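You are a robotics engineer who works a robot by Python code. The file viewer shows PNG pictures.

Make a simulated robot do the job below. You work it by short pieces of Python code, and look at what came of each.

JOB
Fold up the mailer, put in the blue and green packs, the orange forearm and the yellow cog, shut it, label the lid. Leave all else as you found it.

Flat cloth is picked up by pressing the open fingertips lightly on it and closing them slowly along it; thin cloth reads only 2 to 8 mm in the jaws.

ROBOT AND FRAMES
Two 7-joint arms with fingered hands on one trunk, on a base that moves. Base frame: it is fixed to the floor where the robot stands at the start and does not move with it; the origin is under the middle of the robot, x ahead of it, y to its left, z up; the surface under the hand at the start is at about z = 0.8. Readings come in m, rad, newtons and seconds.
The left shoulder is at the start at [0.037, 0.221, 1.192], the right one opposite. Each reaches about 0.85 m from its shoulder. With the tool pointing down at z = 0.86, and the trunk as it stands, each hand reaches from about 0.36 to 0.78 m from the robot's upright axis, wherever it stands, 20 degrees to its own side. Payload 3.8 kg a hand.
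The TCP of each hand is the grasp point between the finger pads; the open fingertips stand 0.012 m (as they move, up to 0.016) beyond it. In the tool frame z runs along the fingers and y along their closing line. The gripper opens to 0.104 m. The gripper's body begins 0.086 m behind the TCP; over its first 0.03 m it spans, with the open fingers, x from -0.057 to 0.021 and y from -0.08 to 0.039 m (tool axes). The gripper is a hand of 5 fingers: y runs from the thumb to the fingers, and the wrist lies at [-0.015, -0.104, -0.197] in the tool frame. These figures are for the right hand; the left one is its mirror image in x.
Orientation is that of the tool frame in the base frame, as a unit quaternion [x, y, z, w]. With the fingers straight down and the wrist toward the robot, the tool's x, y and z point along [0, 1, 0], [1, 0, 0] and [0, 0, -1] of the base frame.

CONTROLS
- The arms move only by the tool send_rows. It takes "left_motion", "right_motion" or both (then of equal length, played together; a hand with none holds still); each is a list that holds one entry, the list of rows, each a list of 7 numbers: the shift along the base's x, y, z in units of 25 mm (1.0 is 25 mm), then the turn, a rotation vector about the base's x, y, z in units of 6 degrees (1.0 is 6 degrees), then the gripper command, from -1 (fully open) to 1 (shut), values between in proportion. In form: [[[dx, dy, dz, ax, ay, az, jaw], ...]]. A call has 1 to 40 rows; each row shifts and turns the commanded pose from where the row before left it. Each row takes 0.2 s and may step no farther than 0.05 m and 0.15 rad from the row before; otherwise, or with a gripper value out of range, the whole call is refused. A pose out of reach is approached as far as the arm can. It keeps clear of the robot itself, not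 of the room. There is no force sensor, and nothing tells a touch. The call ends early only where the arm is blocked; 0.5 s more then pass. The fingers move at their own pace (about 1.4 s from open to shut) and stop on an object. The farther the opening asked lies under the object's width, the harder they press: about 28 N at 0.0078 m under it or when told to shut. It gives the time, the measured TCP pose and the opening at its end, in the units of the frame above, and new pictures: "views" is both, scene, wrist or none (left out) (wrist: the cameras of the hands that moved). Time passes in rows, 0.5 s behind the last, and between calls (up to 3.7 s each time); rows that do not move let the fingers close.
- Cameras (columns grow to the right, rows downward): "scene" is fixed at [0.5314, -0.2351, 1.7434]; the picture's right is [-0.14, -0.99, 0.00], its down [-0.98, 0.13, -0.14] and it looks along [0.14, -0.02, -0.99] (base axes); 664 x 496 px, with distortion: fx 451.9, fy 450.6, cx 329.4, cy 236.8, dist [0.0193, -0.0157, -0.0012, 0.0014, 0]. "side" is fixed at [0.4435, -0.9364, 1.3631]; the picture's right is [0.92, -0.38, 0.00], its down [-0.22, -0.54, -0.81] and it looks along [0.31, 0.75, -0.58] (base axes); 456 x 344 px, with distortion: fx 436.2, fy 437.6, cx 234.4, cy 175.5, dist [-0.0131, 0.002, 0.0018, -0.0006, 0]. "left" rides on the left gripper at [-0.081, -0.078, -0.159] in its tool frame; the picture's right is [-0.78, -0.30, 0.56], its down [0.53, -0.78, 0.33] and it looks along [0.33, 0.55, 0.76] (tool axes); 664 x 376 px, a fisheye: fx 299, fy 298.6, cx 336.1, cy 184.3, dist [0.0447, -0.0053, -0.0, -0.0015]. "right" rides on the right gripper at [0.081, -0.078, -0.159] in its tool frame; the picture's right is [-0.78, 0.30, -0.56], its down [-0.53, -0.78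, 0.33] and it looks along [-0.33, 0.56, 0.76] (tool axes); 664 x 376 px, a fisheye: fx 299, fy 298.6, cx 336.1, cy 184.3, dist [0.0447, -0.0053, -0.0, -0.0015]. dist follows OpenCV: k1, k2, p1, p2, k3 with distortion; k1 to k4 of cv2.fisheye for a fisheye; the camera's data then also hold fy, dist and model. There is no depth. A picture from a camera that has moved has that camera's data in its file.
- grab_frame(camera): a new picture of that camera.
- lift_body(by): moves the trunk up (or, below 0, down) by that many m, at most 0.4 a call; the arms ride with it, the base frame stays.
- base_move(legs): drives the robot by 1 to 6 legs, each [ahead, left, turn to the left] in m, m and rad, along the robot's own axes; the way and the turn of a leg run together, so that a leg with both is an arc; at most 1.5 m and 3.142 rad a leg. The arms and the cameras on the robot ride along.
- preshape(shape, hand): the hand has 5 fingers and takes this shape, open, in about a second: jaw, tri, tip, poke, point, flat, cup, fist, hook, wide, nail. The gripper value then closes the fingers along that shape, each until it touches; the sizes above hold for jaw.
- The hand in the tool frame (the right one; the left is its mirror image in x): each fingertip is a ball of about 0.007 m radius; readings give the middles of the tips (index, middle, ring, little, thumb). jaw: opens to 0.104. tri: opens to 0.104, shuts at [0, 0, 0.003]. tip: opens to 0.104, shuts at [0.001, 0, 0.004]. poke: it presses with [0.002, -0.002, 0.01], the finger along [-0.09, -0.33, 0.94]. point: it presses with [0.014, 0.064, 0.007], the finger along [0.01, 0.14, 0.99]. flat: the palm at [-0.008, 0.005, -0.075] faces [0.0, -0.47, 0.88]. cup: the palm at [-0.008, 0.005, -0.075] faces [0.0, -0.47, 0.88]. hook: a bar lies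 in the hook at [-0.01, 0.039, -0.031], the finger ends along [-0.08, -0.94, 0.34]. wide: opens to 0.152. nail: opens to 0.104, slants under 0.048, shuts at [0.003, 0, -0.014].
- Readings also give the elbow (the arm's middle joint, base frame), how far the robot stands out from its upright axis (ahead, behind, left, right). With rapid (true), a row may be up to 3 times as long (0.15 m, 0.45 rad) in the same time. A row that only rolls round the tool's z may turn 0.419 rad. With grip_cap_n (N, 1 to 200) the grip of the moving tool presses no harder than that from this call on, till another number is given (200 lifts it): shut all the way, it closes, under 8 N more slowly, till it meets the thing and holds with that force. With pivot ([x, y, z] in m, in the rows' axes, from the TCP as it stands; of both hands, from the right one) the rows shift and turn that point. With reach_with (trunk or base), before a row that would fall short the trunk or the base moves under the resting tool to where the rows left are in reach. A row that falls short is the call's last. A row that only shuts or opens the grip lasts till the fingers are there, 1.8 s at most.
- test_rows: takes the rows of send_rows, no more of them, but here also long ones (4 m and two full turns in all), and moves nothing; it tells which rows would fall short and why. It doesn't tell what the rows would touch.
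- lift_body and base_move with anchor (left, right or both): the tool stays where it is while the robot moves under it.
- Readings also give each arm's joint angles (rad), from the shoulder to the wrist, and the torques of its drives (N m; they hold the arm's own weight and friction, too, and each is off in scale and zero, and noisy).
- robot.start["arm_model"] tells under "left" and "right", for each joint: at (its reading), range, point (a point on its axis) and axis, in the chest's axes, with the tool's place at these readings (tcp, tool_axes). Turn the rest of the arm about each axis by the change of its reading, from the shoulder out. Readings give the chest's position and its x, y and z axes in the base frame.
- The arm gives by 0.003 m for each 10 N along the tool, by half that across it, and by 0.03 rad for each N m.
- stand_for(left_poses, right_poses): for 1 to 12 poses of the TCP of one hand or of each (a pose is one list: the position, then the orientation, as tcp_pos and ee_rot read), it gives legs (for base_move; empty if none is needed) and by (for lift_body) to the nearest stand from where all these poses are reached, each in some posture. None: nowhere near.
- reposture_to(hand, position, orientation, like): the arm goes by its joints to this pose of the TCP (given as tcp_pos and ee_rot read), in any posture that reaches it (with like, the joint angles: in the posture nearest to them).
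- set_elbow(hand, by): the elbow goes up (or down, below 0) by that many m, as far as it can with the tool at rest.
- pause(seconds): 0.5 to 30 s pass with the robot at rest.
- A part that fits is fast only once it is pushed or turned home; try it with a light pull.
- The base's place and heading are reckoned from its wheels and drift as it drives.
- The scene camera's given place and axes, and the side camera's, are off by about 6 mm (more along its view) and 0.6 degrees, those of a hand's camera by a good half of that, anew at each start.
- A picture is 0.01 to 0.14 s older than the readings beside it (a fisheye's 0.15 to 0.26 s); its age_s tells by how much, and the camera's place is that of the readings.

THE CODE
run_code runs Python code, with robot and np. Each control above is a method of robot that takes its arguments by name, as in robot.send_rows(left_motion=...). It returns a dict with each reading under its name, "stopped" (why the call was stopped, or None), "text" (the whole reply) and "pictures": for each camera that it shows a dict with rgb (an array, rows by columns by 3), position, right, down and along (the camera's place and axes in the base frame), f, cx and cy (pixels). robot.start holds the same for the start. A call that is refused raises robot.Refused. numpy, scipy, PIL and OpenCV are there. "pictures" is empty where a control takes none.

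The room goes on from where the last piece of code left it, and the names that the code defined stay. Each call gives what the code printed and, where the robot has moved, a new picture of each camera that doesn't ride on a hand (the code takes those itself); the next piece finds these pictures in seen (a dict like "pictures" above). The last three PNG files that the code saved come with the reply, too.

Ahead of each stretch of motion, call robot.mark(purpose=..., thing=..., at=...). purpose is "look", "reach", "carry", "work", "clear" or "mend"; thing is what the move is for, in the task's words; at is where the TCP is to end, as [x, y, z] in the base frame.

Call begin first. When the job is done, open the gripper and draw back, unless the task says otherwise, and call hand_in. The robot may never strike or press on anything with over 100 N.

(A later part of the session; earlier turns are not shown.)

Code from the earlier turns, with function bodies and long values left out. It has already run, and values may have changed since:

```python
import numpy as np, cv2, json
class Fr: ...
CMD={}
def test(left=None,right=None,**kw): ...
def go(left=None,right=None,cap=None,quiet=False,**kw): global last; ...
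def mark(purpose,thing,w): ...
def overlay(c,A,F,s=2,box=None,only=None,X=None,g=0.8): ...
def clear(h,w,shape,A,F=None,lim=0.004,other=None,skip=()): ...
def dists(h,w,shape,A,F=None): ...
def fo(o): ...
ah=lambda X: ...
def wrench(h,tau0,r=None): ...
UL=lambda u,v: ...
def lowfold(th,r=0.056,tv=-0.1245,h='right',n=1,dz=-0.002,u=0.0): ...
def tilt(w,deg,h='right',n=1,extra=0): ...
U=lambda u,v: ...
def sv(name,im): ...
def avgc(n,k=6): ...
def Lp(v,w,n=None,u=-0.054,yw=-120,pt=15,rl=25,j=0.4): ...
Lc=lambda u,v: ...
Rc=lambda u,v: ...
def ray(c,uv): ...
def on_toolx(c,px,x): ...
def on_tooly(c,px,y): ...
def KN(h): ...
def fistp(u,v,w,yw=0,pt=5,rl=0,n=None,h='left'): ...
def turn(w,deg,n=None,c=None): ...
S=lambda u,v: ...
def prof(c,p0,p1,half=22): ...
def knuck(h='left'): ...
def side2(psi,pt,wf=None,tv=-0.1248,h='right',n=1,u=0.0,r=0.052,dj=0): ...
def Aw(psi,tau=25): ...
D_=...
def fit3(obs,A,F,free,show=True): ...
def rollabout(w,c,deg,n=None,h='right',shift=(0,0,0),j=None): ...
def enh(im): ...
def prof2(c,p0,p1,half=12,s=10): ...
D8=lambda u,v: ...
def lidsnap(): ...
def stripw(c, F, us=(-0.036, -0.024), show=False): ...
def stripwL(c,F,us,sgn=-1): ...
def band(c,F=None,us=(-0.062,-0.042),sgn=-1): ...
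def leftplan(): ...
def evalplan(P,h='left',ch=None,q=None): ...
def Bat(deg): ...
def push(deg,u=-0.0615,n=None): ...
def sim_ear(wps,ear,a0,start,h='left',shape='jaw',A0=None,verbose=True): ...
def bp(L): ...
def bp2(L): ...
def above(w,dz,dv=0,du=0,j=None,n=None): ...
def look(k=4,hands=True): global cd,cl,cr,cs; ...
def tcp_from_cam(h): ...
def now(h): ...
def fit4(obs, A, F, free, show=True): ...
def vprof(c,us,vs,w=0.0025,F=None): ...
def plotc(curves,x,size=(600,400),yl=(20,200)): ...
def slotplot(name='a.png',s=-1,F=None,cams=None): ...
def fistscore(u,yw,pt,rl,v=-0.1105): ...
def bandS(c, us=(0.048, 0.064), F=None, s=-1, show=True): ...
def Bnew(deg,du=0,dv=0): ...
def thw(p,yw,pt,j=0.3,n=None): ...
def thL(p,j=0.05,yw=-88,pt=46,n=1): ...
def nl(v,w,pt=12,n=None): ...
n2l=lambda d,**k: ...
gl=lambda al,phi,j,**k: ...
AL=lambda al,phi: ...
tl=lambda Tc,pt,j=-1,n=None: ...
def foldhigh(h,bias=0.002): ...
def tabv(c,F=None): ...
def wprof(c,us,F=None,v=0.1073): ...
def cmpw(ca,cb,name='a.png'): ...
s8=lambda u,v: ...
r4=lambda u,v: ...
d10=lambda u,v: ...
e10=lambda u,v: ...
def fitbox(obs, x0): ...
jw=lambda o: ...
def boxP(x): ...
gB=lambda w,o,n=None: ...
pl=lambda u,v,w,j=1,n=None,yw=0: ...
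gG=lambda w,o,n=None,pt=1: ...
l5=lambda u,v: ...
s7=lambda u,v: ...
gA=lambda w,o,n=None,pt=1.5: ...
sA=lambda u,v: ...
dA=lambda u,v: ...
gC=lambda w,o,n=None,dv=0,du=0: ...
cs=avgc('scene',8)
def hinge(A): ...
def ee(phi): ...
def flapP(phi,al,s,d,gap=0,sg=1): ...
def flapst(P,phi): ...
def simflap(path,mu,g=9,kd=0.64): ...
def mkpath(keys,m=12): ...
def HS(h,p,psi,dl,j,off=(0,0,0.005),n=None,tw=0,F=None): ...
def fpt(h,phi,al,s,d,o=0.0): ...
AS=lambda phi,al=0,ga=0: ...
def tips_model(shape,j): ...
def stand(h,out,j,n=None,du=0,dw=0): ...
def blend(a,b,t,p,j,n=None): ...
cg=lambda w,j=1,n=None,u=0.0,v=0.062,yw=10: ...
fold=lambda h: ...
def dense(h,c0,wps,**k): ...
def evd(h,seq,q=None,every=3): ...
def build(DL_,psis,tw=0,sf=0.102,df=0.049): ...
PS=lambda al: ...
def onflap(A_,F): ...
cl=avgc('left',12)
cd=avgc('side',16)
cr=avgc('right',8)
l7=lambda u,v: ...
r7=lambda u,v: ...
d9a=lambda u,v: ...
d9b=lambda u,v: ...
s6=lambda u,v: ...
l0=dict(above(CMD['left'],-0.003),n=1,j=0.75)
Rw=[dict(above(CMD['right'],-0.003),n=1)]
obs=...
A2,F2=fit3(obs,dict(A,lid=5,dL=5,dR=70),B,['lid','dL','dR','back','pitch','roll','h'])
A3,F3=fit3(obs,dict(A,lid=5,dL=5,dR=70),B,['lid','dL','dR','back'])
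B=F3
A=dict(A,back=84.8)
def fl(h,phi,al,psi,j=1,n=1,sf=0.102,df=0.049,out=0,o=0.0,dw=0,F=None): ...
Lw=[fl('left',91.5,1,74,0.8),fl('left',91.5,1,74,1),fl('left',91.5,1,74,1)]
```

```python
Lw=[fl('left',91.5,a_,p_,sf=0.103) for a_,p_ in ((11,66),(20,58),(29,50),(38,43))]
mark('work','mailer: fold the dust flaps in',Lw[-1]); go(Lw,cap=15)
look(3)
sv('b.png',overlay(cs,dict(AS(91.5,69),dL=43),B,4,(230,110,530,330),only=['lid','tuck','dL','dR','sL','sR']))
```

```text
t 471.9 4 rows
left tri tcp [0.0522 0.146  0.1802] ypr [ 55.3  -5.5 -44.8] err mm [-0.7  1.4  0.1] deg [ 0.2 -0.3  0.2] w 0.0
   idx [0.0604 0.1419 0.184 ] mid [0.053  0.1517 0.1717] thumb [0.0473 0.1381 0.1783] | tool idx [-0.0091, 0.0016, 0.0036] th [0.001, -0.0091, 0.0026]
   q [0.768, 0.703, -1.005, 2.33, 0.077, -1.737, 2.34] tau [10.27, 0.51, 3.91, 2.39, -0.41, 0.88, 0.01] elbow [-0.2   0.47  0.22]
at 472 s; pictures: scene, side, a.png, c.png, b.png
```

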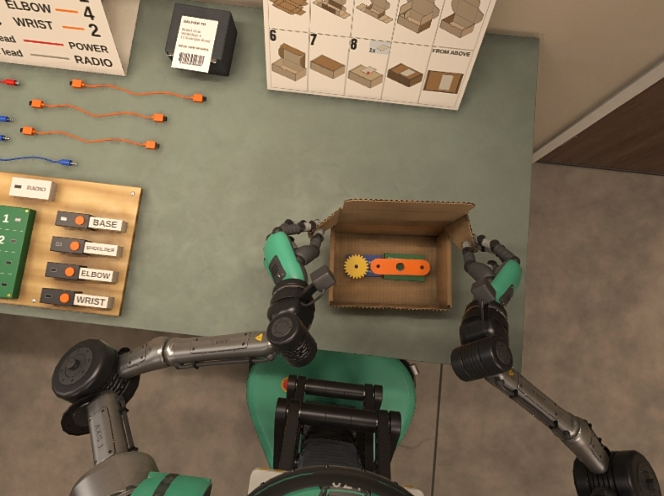

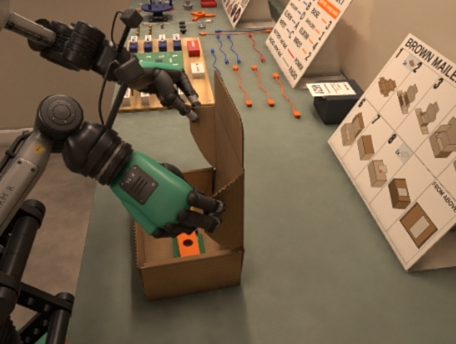

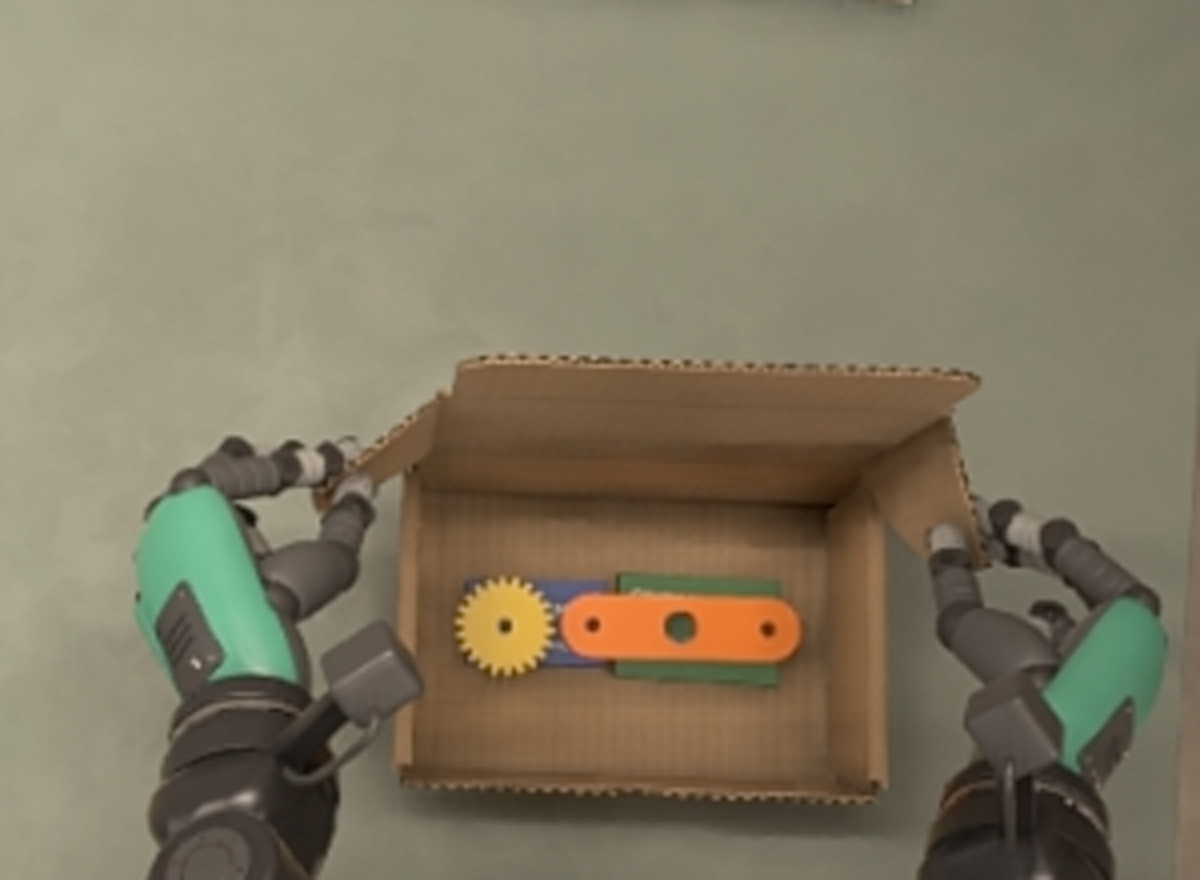

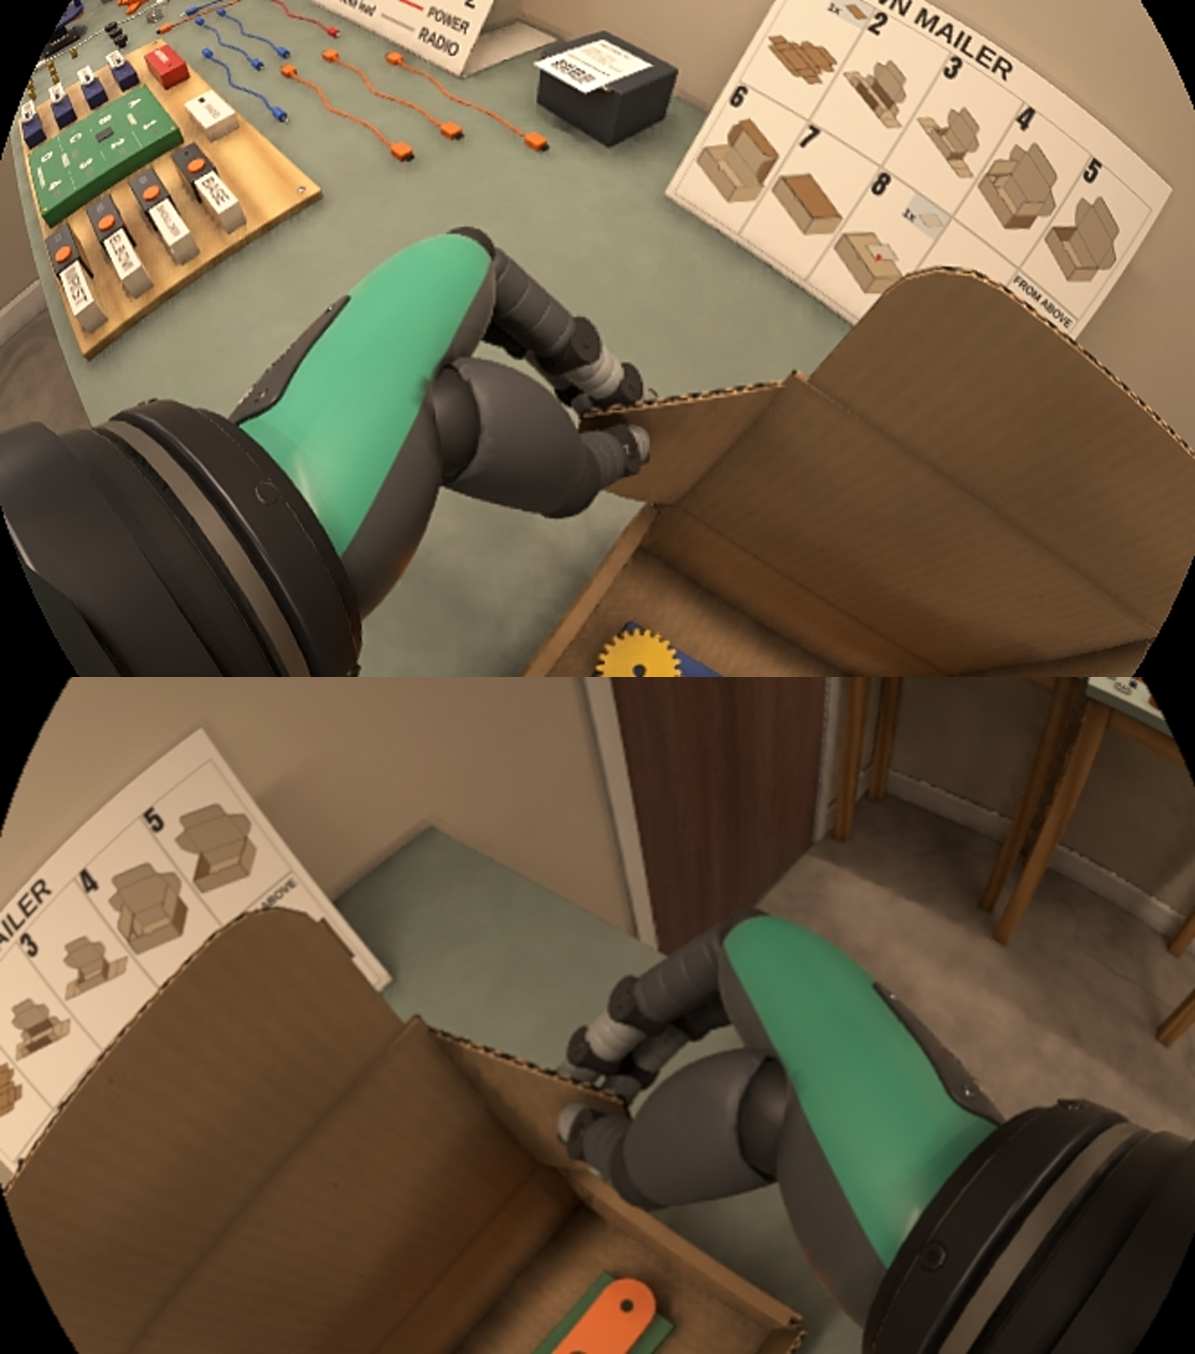

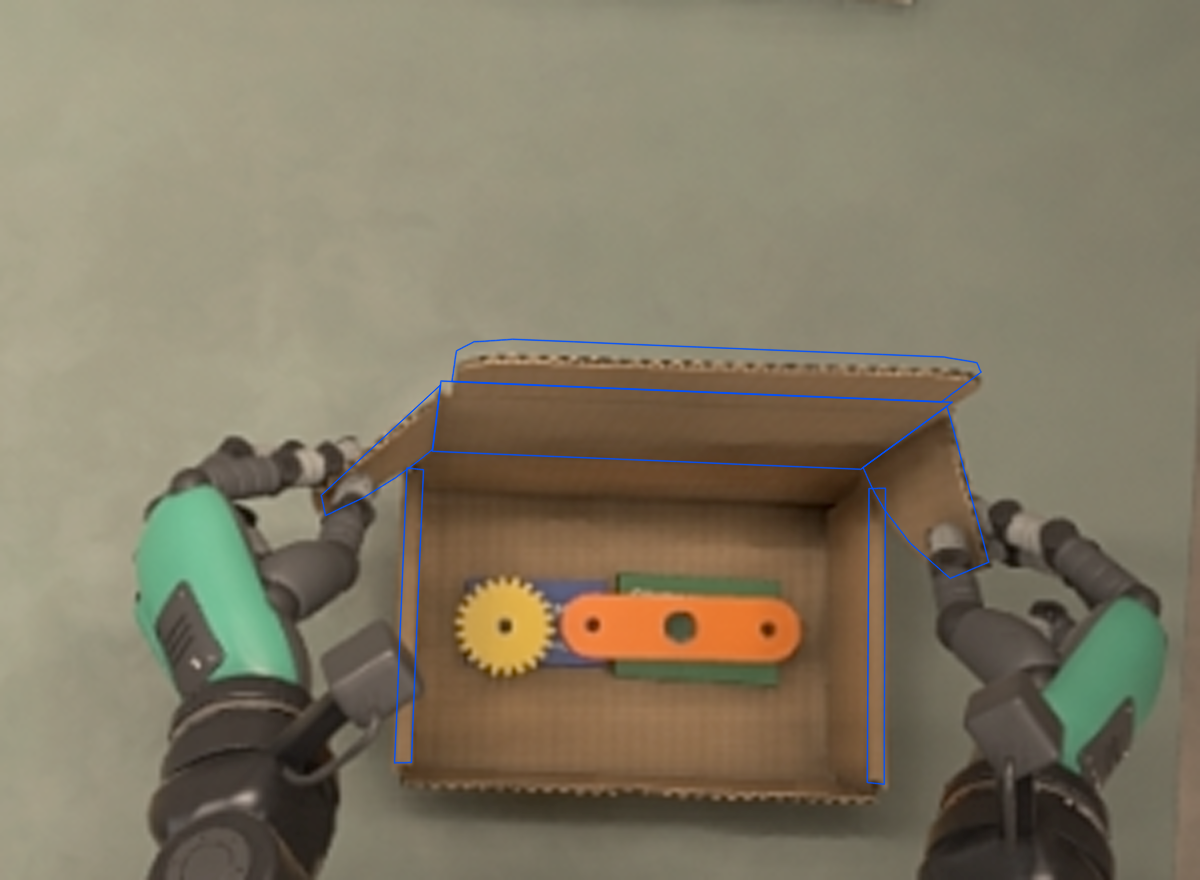

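```python
B0=B; r0=dict(CMD['right']); Lw=[];Rw=[]
for t,a_,p_,dz in ((0.0,46,37,0.004),(0.3,54,31,0.005),(0.65,62,26,0.005),(0.93,68,24,0.004),(1,69,24,0.0)):
    du,dv=0.068*t,0.022*t; Fi=Fr(B0.w((du,dv,0))[:2],B0.yaw)
    Lw.append(fl('left',91,a_,p_,sf=0.103,dw=dz,F=Fi)); Rw.append(above(r0,dz,dv=dv,du=du,n=1))
print(clear('left',dict(Lw[-1],j=0.9),'tri',A,lim=-1,other=(dict(Rw[-1],j=0.9),'tri')))
test(Lw,Rw)
mark('work','mailer: fold the dust flaps in',Lw[-1]); go(Lw,Rw,cap=15); B=Fi
look(5)
sv('b.png',overlay(cs,AS(90.5,69),B,4,(230,110,530,330),only=['lid','tuck','dL','dR','sL','sR']))
```

```text
[]
5 rows: every row is in reach
left fingertips at the last pose, as now bent (base frame): [[0.714, -0.239, 0.981], [0.706, -0.23, 0.969], [0.649, -0.206, 1.007], [0.638, -0.202, 1.002], [0.702, -0.245, 0.976]]
right fingertips at the last pose, as now bent (base frame): [[0.676, -0.481, 0.975], [0.663, -0.484, 0.963], [0.603, -0.489, 1.0], [0.591, -0.491, 0.996], [0.666, -0.47, 0.972]]
t 473.4 5 rows
left tri tcp [0.1008 0.1451 0.1809] ypr [ 73.7  -5.1 -44.6] err mm [-3.   0.9  1.5] deg [ 0.6 -0.1 -0.2] w 0.0
   idx [0.1099 0.1438 0.1846] mid [0.0987 0.1502 0.1713] thumb [0.0991 0.1362 0.1803] | tool idx [-0.0091, 0.0016, 0.0036] th [-0.0002, -0.0089, 0.0019]
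   q [0.86, 0.454, -1.025, 2.046, -0.045, -1.962, 2.452] tau [11.19, -0.31, 4.32, 2.78, -0.54, 0.41, 0.0] elbow [-0.17  0.4   0.21]
right tri tcp [ 0.1043 -0.1028  0.1778] ypr [-71.3  -5.4  45.4] err mm [-2.4 -2.2  3.5] deg [-0.2 -0.8 -0.5] w 0.0019
   idx [ 0.1157 -0.1054  0.1814] mid [ 0.1025 -0.1086  0.1685] thumb [ 0.1036 -0.0957  0.1771] | tool idx [0.0096, 0.0065, 0.004] th [0.0006, -0.0068, 0.0023]
   q [0.609, 0.641, -0.695, 2.136, 0.024, -1.614, 2.159] tau [6.84, 1.44, 1.63, 2.41, 0.56, 0.69, -0.23] elbow [-0.28 -0.3   0.19]
at 473 s; pictures: scene, side, a.png, c.png, b.png
```

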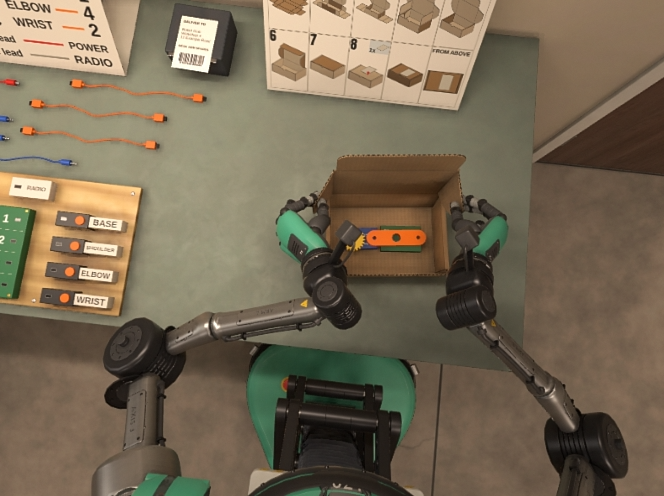

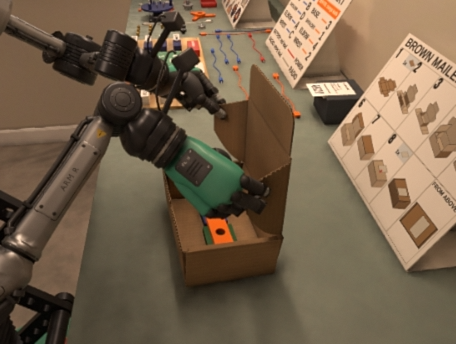

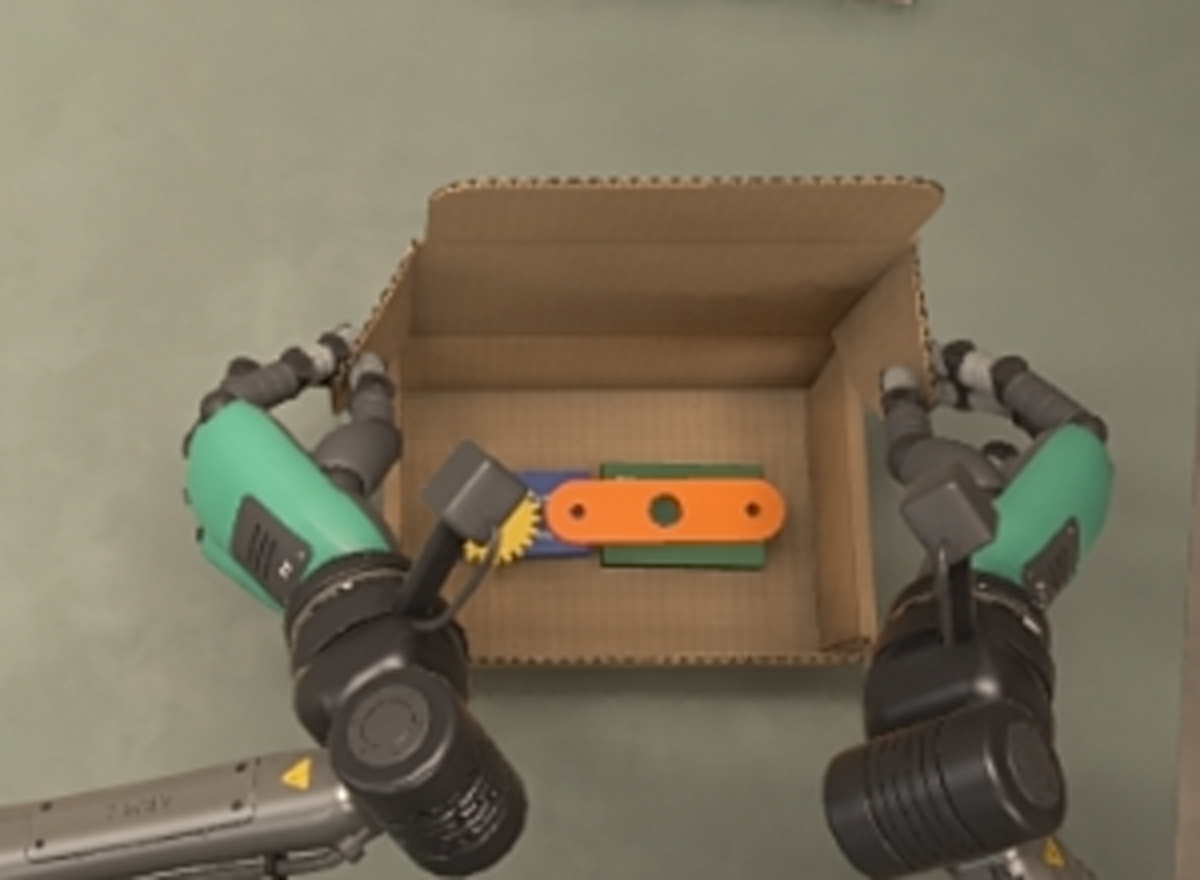

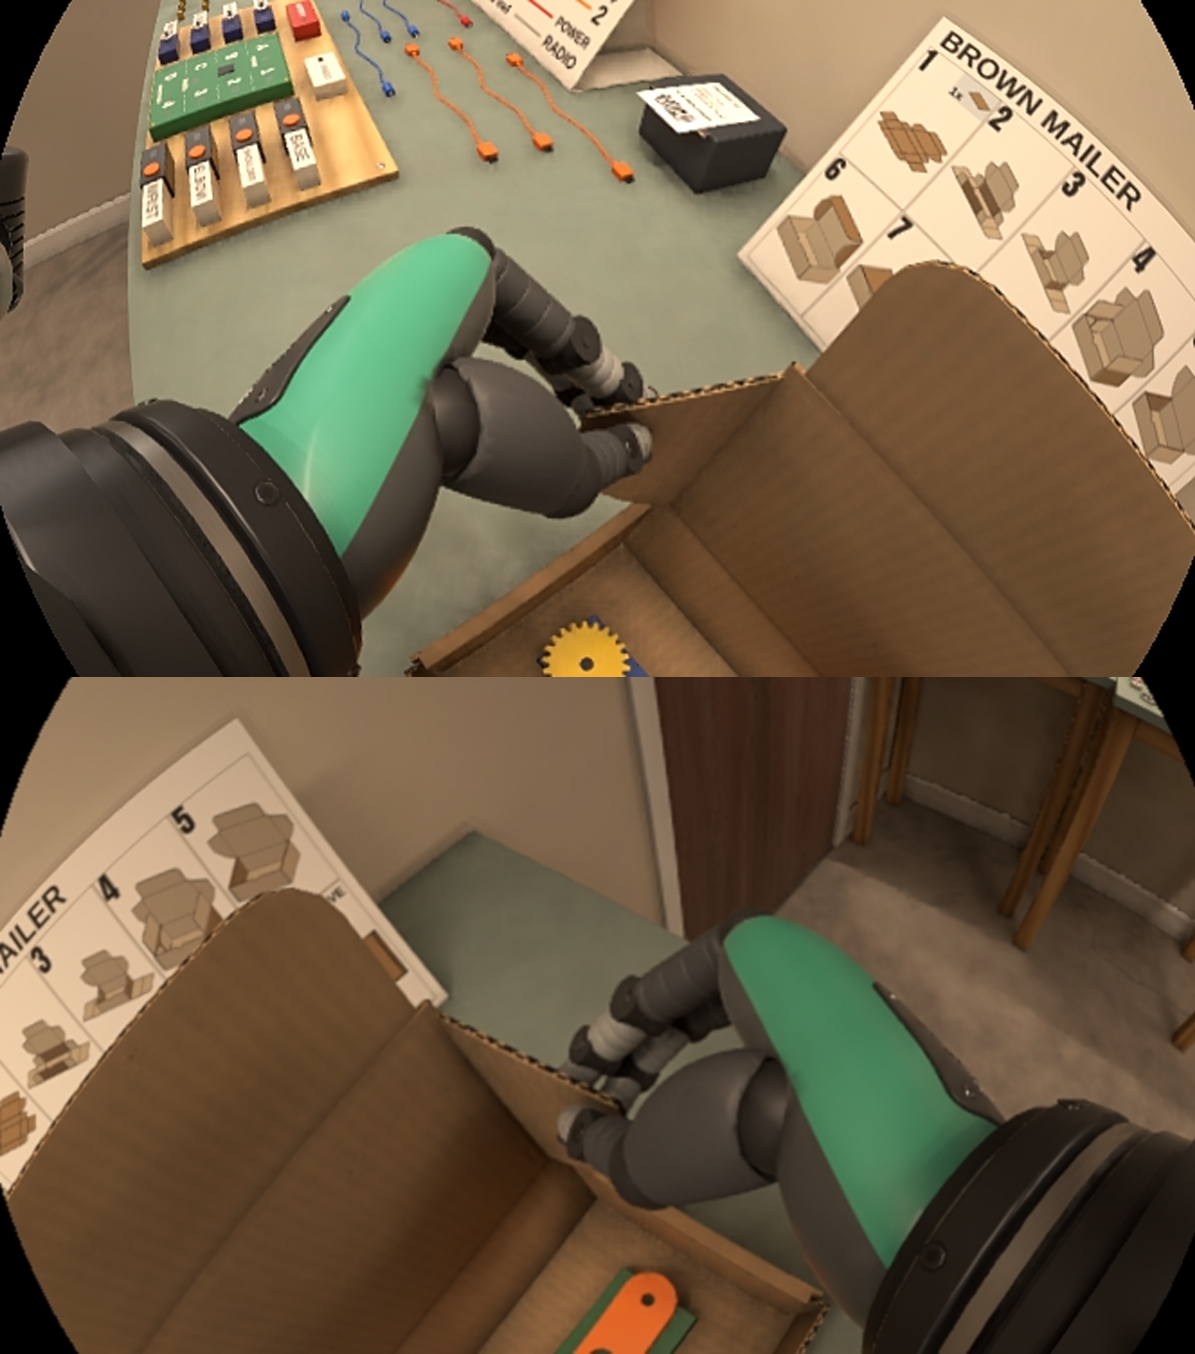

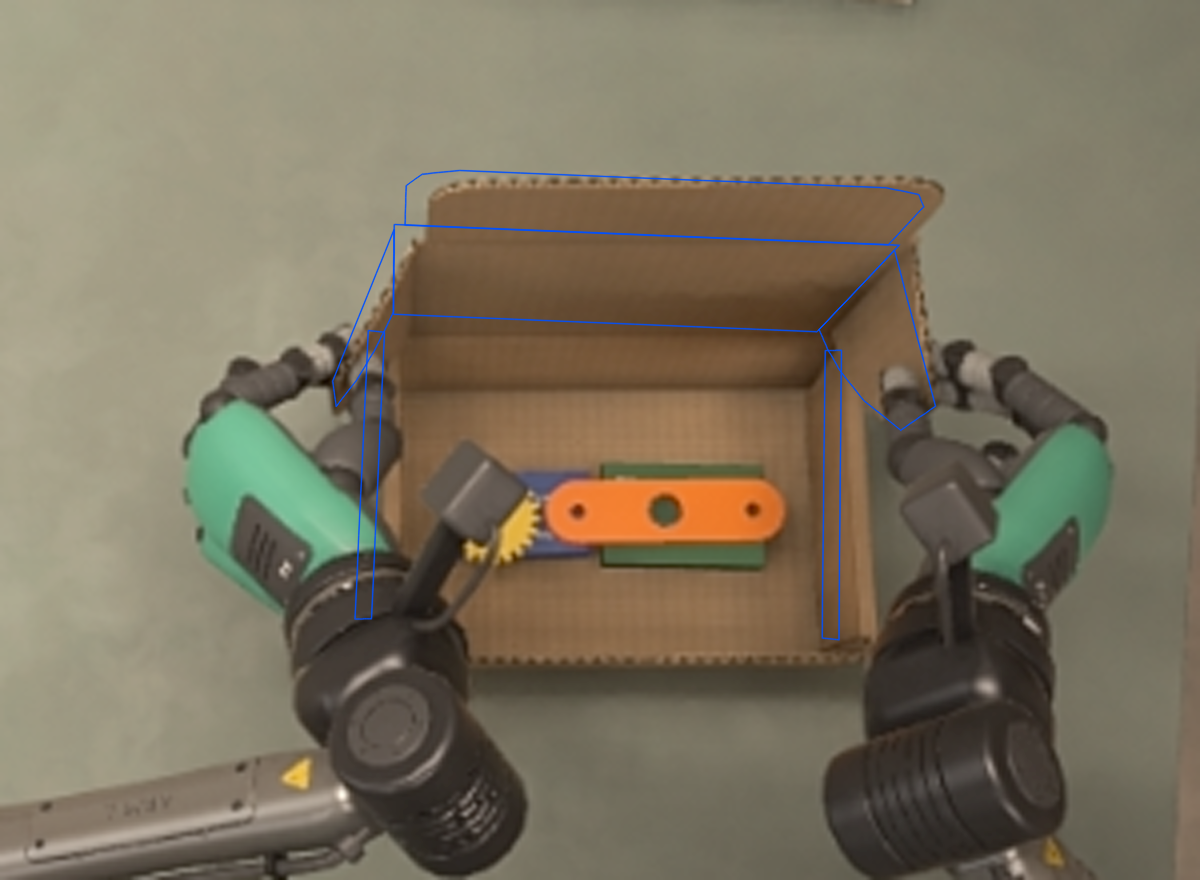

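```python
obs=[(cs,'oR',(-0.0755,-0.191),S(873,641)),(cs,'lid',(0.293,0.1045),S(415,241)),(cs,'lid',(0.293,-0.1045),S(917,239)),(cs,'dR',(0.2645,-0.17),S(931,398)),(cs,'lid',(0.148,-0.1045),S(833,333)),(cs,'lid',(0.148,0.1045),S(410,336)),
(cl,'lid',(0.293,0.1045),Lc(795,364)),(cl,'dL',(0.2645,0.17),Lc(583,417)),(cl,'oL',(-0.0755,0.191),Lc(413,661)),(cl,'back',(0.148,0.1125),Lc(652,503)),
(cr,'lid',(0.293,-0.1045),Rc(430,1002)),(cr,'dR',(0.2645,-0.17),Rc(612,1101)),(cr,'oR',(-0.0755,-0.191),Rc(826,1298)),
(cd,'oR',(0.0755,-0.1165),(276,273)),(cd,'oR',(-0.0755,-0.1165),(186,286)),(cd,'oR',(-0.0755,-0.191),(182,252.5)),(cd,'lid',(0.293,-0.1045),(292,157))]
A2,F2=fit3(obs,dict(A,lid=5,dL=60,dR=80),B,['lid','dL','dR','back','pitch','roll','h']); onflap(A2,F2)
A3,F3=fit3(obs,dict(A,lid=5,dL=60,dR=80),B,['lid','dL','dR','back']); onflap(A3,F3)
sv('a.png',overlay(cd,A3,F3,4.5,(130,50,340,300),only=['lid','tuck','dL','dR','sL','sR','oR']))
sv('b.png',overlay(cs,A3,F3,4,(230,110,530,330),only=['lid','tuck','dL','dR','sL','sR','front']))
```

```text
cen [ 0.6409 -0.3615] yaw -7.85 {'lid': 1.1, 'dL': 59.5, 'dR': 80.0, 'back': 87.9, 'pitch': 3.3, 'roll': -0.5, 'h': 0.0035} res [ 0.3  1.  -0.9 -2.2 -0.2 -1.7  0.6  0.7  0.4  1.6  0.   0.7 -1.   1.6  2.1 -0.3 -2.3 -0.3  0.4 -1.2 -2.8 -0.6  2.7  1.6  0.  -1.1 -0.6 -0.6  0.   0.9  3.6
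  0.5 -0.6  0.4]
left (s,d,n) [[109.1, 42.4, -5.7], [95.0, 54.5, -6.8], [103.8, 48.0, 5.8]]
right (s,d,n) [[103.4, 39.2, -7.0], [89.5, 51.8, -7.4], [98.3, 48.6, 5.0]]
cen [ 0.644  -0.3606] yaw -7.68 {'lid': -1.5, 'dL': 59.9, 'dR': 80.2, 'back': 87.3} res [-1.1  1.9 -0.8 -2.1 -0.  -1.6  0.6  0.8 -0.1  1.6 -0.4  0.8  0.   0.9  1.9 -0.3 -2.9  0.3 -0.2 -2.1 -2.4 -0.9  3.1  1.8 -1.1  0.8  1.  -1.6  2.2  3.6  3.2
  4.5 -0.6  0.5]
left (s,d,n) [[107.1, 41.6, -6.5], [93.0, 53.7, -7.6], [101.9, 47.3, 5.0]]
right (s,d,n) [[103.5, 39.0, -7.1], [89.7, 51.7, -7.6], [98.3, 48.5, 4.9]]
at 473 s; pictures: a.png, b.png
```

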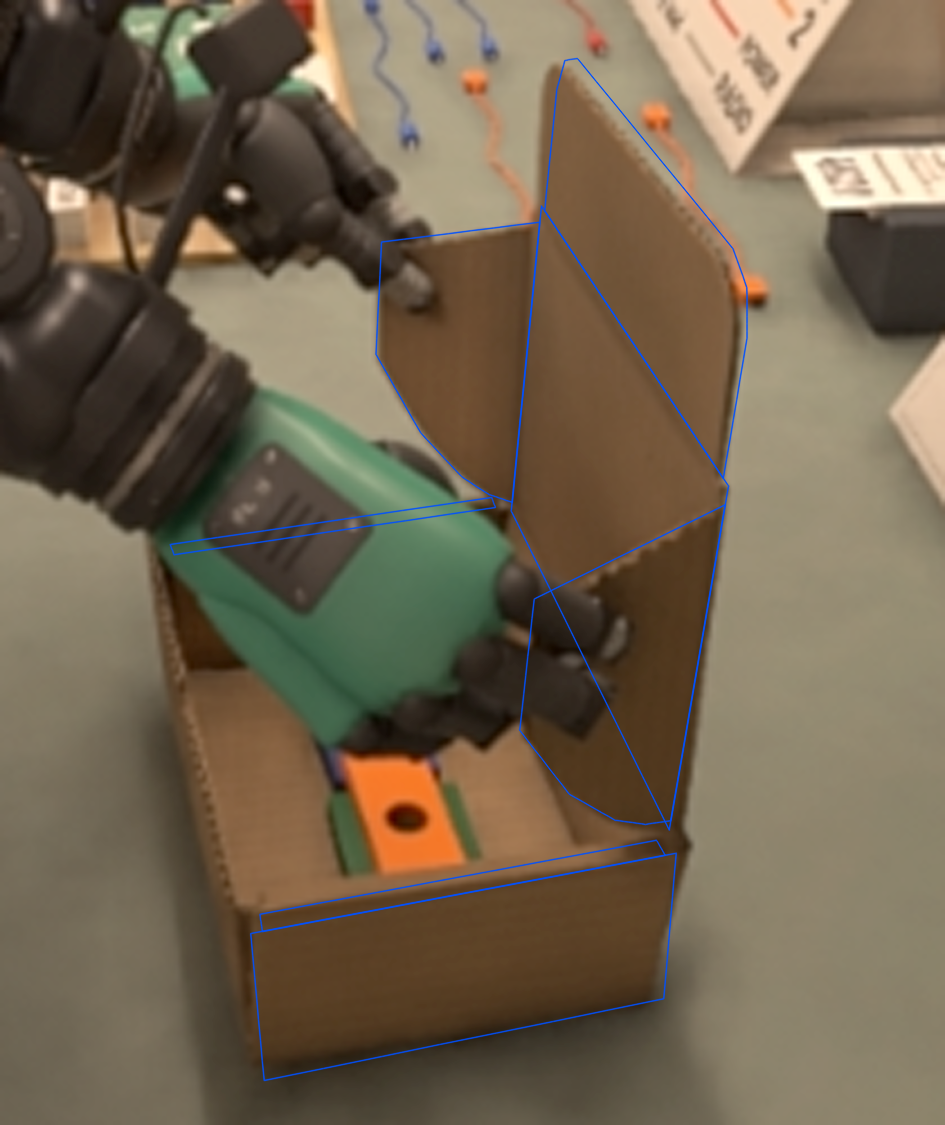

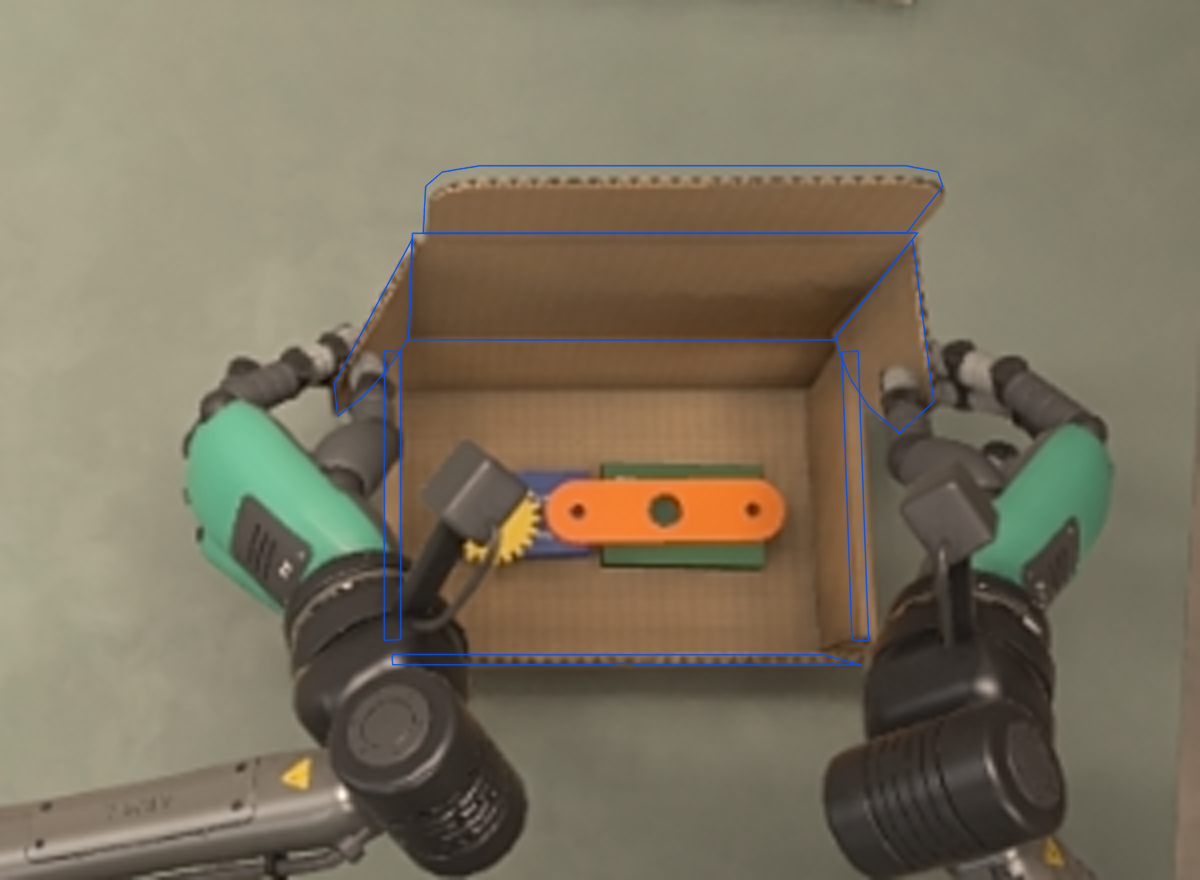

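```python
B=F2; A=dict(A,back=85,lid=0,pitch=0,roll=0,h=0); HG=hinge(A)
COR={'left':np.array([0.0028,-0.001,-0.0016]),'right':np.array([0.0025,0.002,-0.0033])}; SD={'left':(0.102,0.048),'right':(0.098,0.047)}
def fp(h,phi,al,psi,j=1,n=1,sd=None):   # pinch
    return HS(h,fpt(h,phi,al,*(sd or SD[h]))+COR[h],psi,45,j,tw=6,n=n)
def fo(h,phi,al,psi,j=0.8,n=1,sd=None,gap=0.0075):   # loose fork: the nearer outer fingertip lies on the flap
    w=HS(h,fpt(h,phi,al,*(sd or SD[h])),psi,45,j,tw=6,n=n); T=tips_model('tri',j)[:2]*[1 if h=='right' else -1,1,1]-[0,0,0.001]
    nrm=fpt(h,phi,al,0.1,0.05,1.0)-fpt(h,phi,al,0.1,0.05,0.0); o=(B.b(T@w['R'].T+w['p'])-fpt(h,phi,al,0.1,0.05))@nrm
    w['p']=w['p']+B.R@(nrm*(gap-o.min())+COR[h]); return w
Lw=[fp('left',92,66,29),fp('left',89,74,32),fp('left',86.5,80,34),fo('left',85,83,35,j=0.82),fo('left',83,88,35),fo('left',81,93,35)]
Rw=[fp('right',92,80,26),fp('right',89,81,29),fp('right',86.5,82,32),fo('right',85,84,34,j=0.82),fo('right',83,88,35),fo('right',81,93,35)]
for l,r in zip(Lw,Rw): print(B.b(l['p']),B.b(r['p']))
for h,w,k in (('left',Lw[-1],'dL'),('right',Rw[-1],'dR')):
    nm,D=dists(h,dict(w,p=w['p']-B.R@COR[h]),'tri',AS(81,93)); print(h,{n_:round(D[k][nm==n_].min()*1000,1) for n_ in ('idxT','midT','idxM','thT','thP')})
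low=lambda h:[fo(h,p_,94,35) for p_ in (70,60,50,40)]
test(Lw+low('left'),Rw+low('right'))
mark('work','mailer: fold the dust flaps in',Lw[-1]); go(Lw,Rw,cap=8)
look(5)
sv('b.png',overlay(cs,AS(81,93),B,4,(230,110,530,330),only=['lid','tuck','dL','dR','sL','sR']))
```

```text
[0.0396 0.1247 0.1807] [ 0.0367 -0.1122  0.1751]
[0.0321 0.1186 0.1784] [ 0.0315 -0.1116  0.1727]
[0.0266 0.1138 0.1761] [ 0.0272 -0.1109  0.1705]
[0.0236 0.1101 0.1746] [ 0.0245 -0.1081  0.169 ]
[0.02   0.1064 0.1726] [ 0.0212 -0.1054  0.167 ]
[0.0168 0.1033 0.1704] [ 0.0181 -0.1023  0.165 ]
left {'idxT': np.float64(-1.1), 'midT': np.float64(4.8), 'idxM': np.float64(5.3), 'thT': np.float64(0.9), 'thP': np.float64(4.2)}
right {'idxT': np.float64(-1.1), 'midT': np.float64(4.8), 'idxM': np.float64(5.3), 'thT': np.float64(0.9), 'thP': np.float64(2.5)}
10 rows: every row is in reach
left fingertips at the last pose, as now bent (base frame): [[0.633, -0.26, 0.908], [0.624, -0.25, 0.895], [0.573, -0.217, 0.934], [0.563, -0.212, 0.928], [0.62, -0.264, 0.904]]
right fingertips at the last pose, as now bent (base frame): [[0.612, -0.461, 0.903], [0.598, -0.464, 0.891], [0.541, -0.481, 0.928], [0.529, -0.485, 0.924], [0.6, -0.451, 0.9]]
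t 475.1 6 rows
left tri tcp [0.0165 0.1039 0.1714] ypr [ 63.3  -5.7 -44.8] err mm [-0.3  0.6  1. ] deg [ 0.1 -0.2  0.1] w 0.0142
   idx [0.033  0.1134 0.1733] mid [0.0185 0.1155 0.162 ] thumb [0.0089 0.0886 0.1697] | tool idx [-0.0088, 0.0164, 0.0045] th [0.0011, -0.0169, 0.003]
   q [0.833, 0.471, -1.084, 2.133, -0.044, -1.906, 2.435] tau [10.88, -0.58, 4.49, 2.88, -0.75, 0.4, 0.03] elbow [-0.22  0.41  0.2 ]
right tri tcp [ 0.0174 -0.1008  0.1635] ypr [-63.6  -5.6  45.1] err mm [-0.7  1.6 -1.5] deg [-0.1 -0.5 -0.4] w 0.0114
   idx [ 0.0314 -0.1071  0.1663] mid [ 0.0185 -0.1099  0.1554] thumb [ 0.0136 -0.0893  0.164 ] | tool idx [0.0089, 0.0123, 0.0038] th [0.0016, -0.0118, 0.002]
   q [0.508, 0.756, -0.656, 2.234, 0.117, -1.456, 2.093] tau [9.11, 3.05, 3.69, 3.44, -0.41, 0.59, -0.14] elbow [-0.38 -0.32  0.2 ]
at 476 s; pictures: scene, side, a.png, c.png, b.png
```

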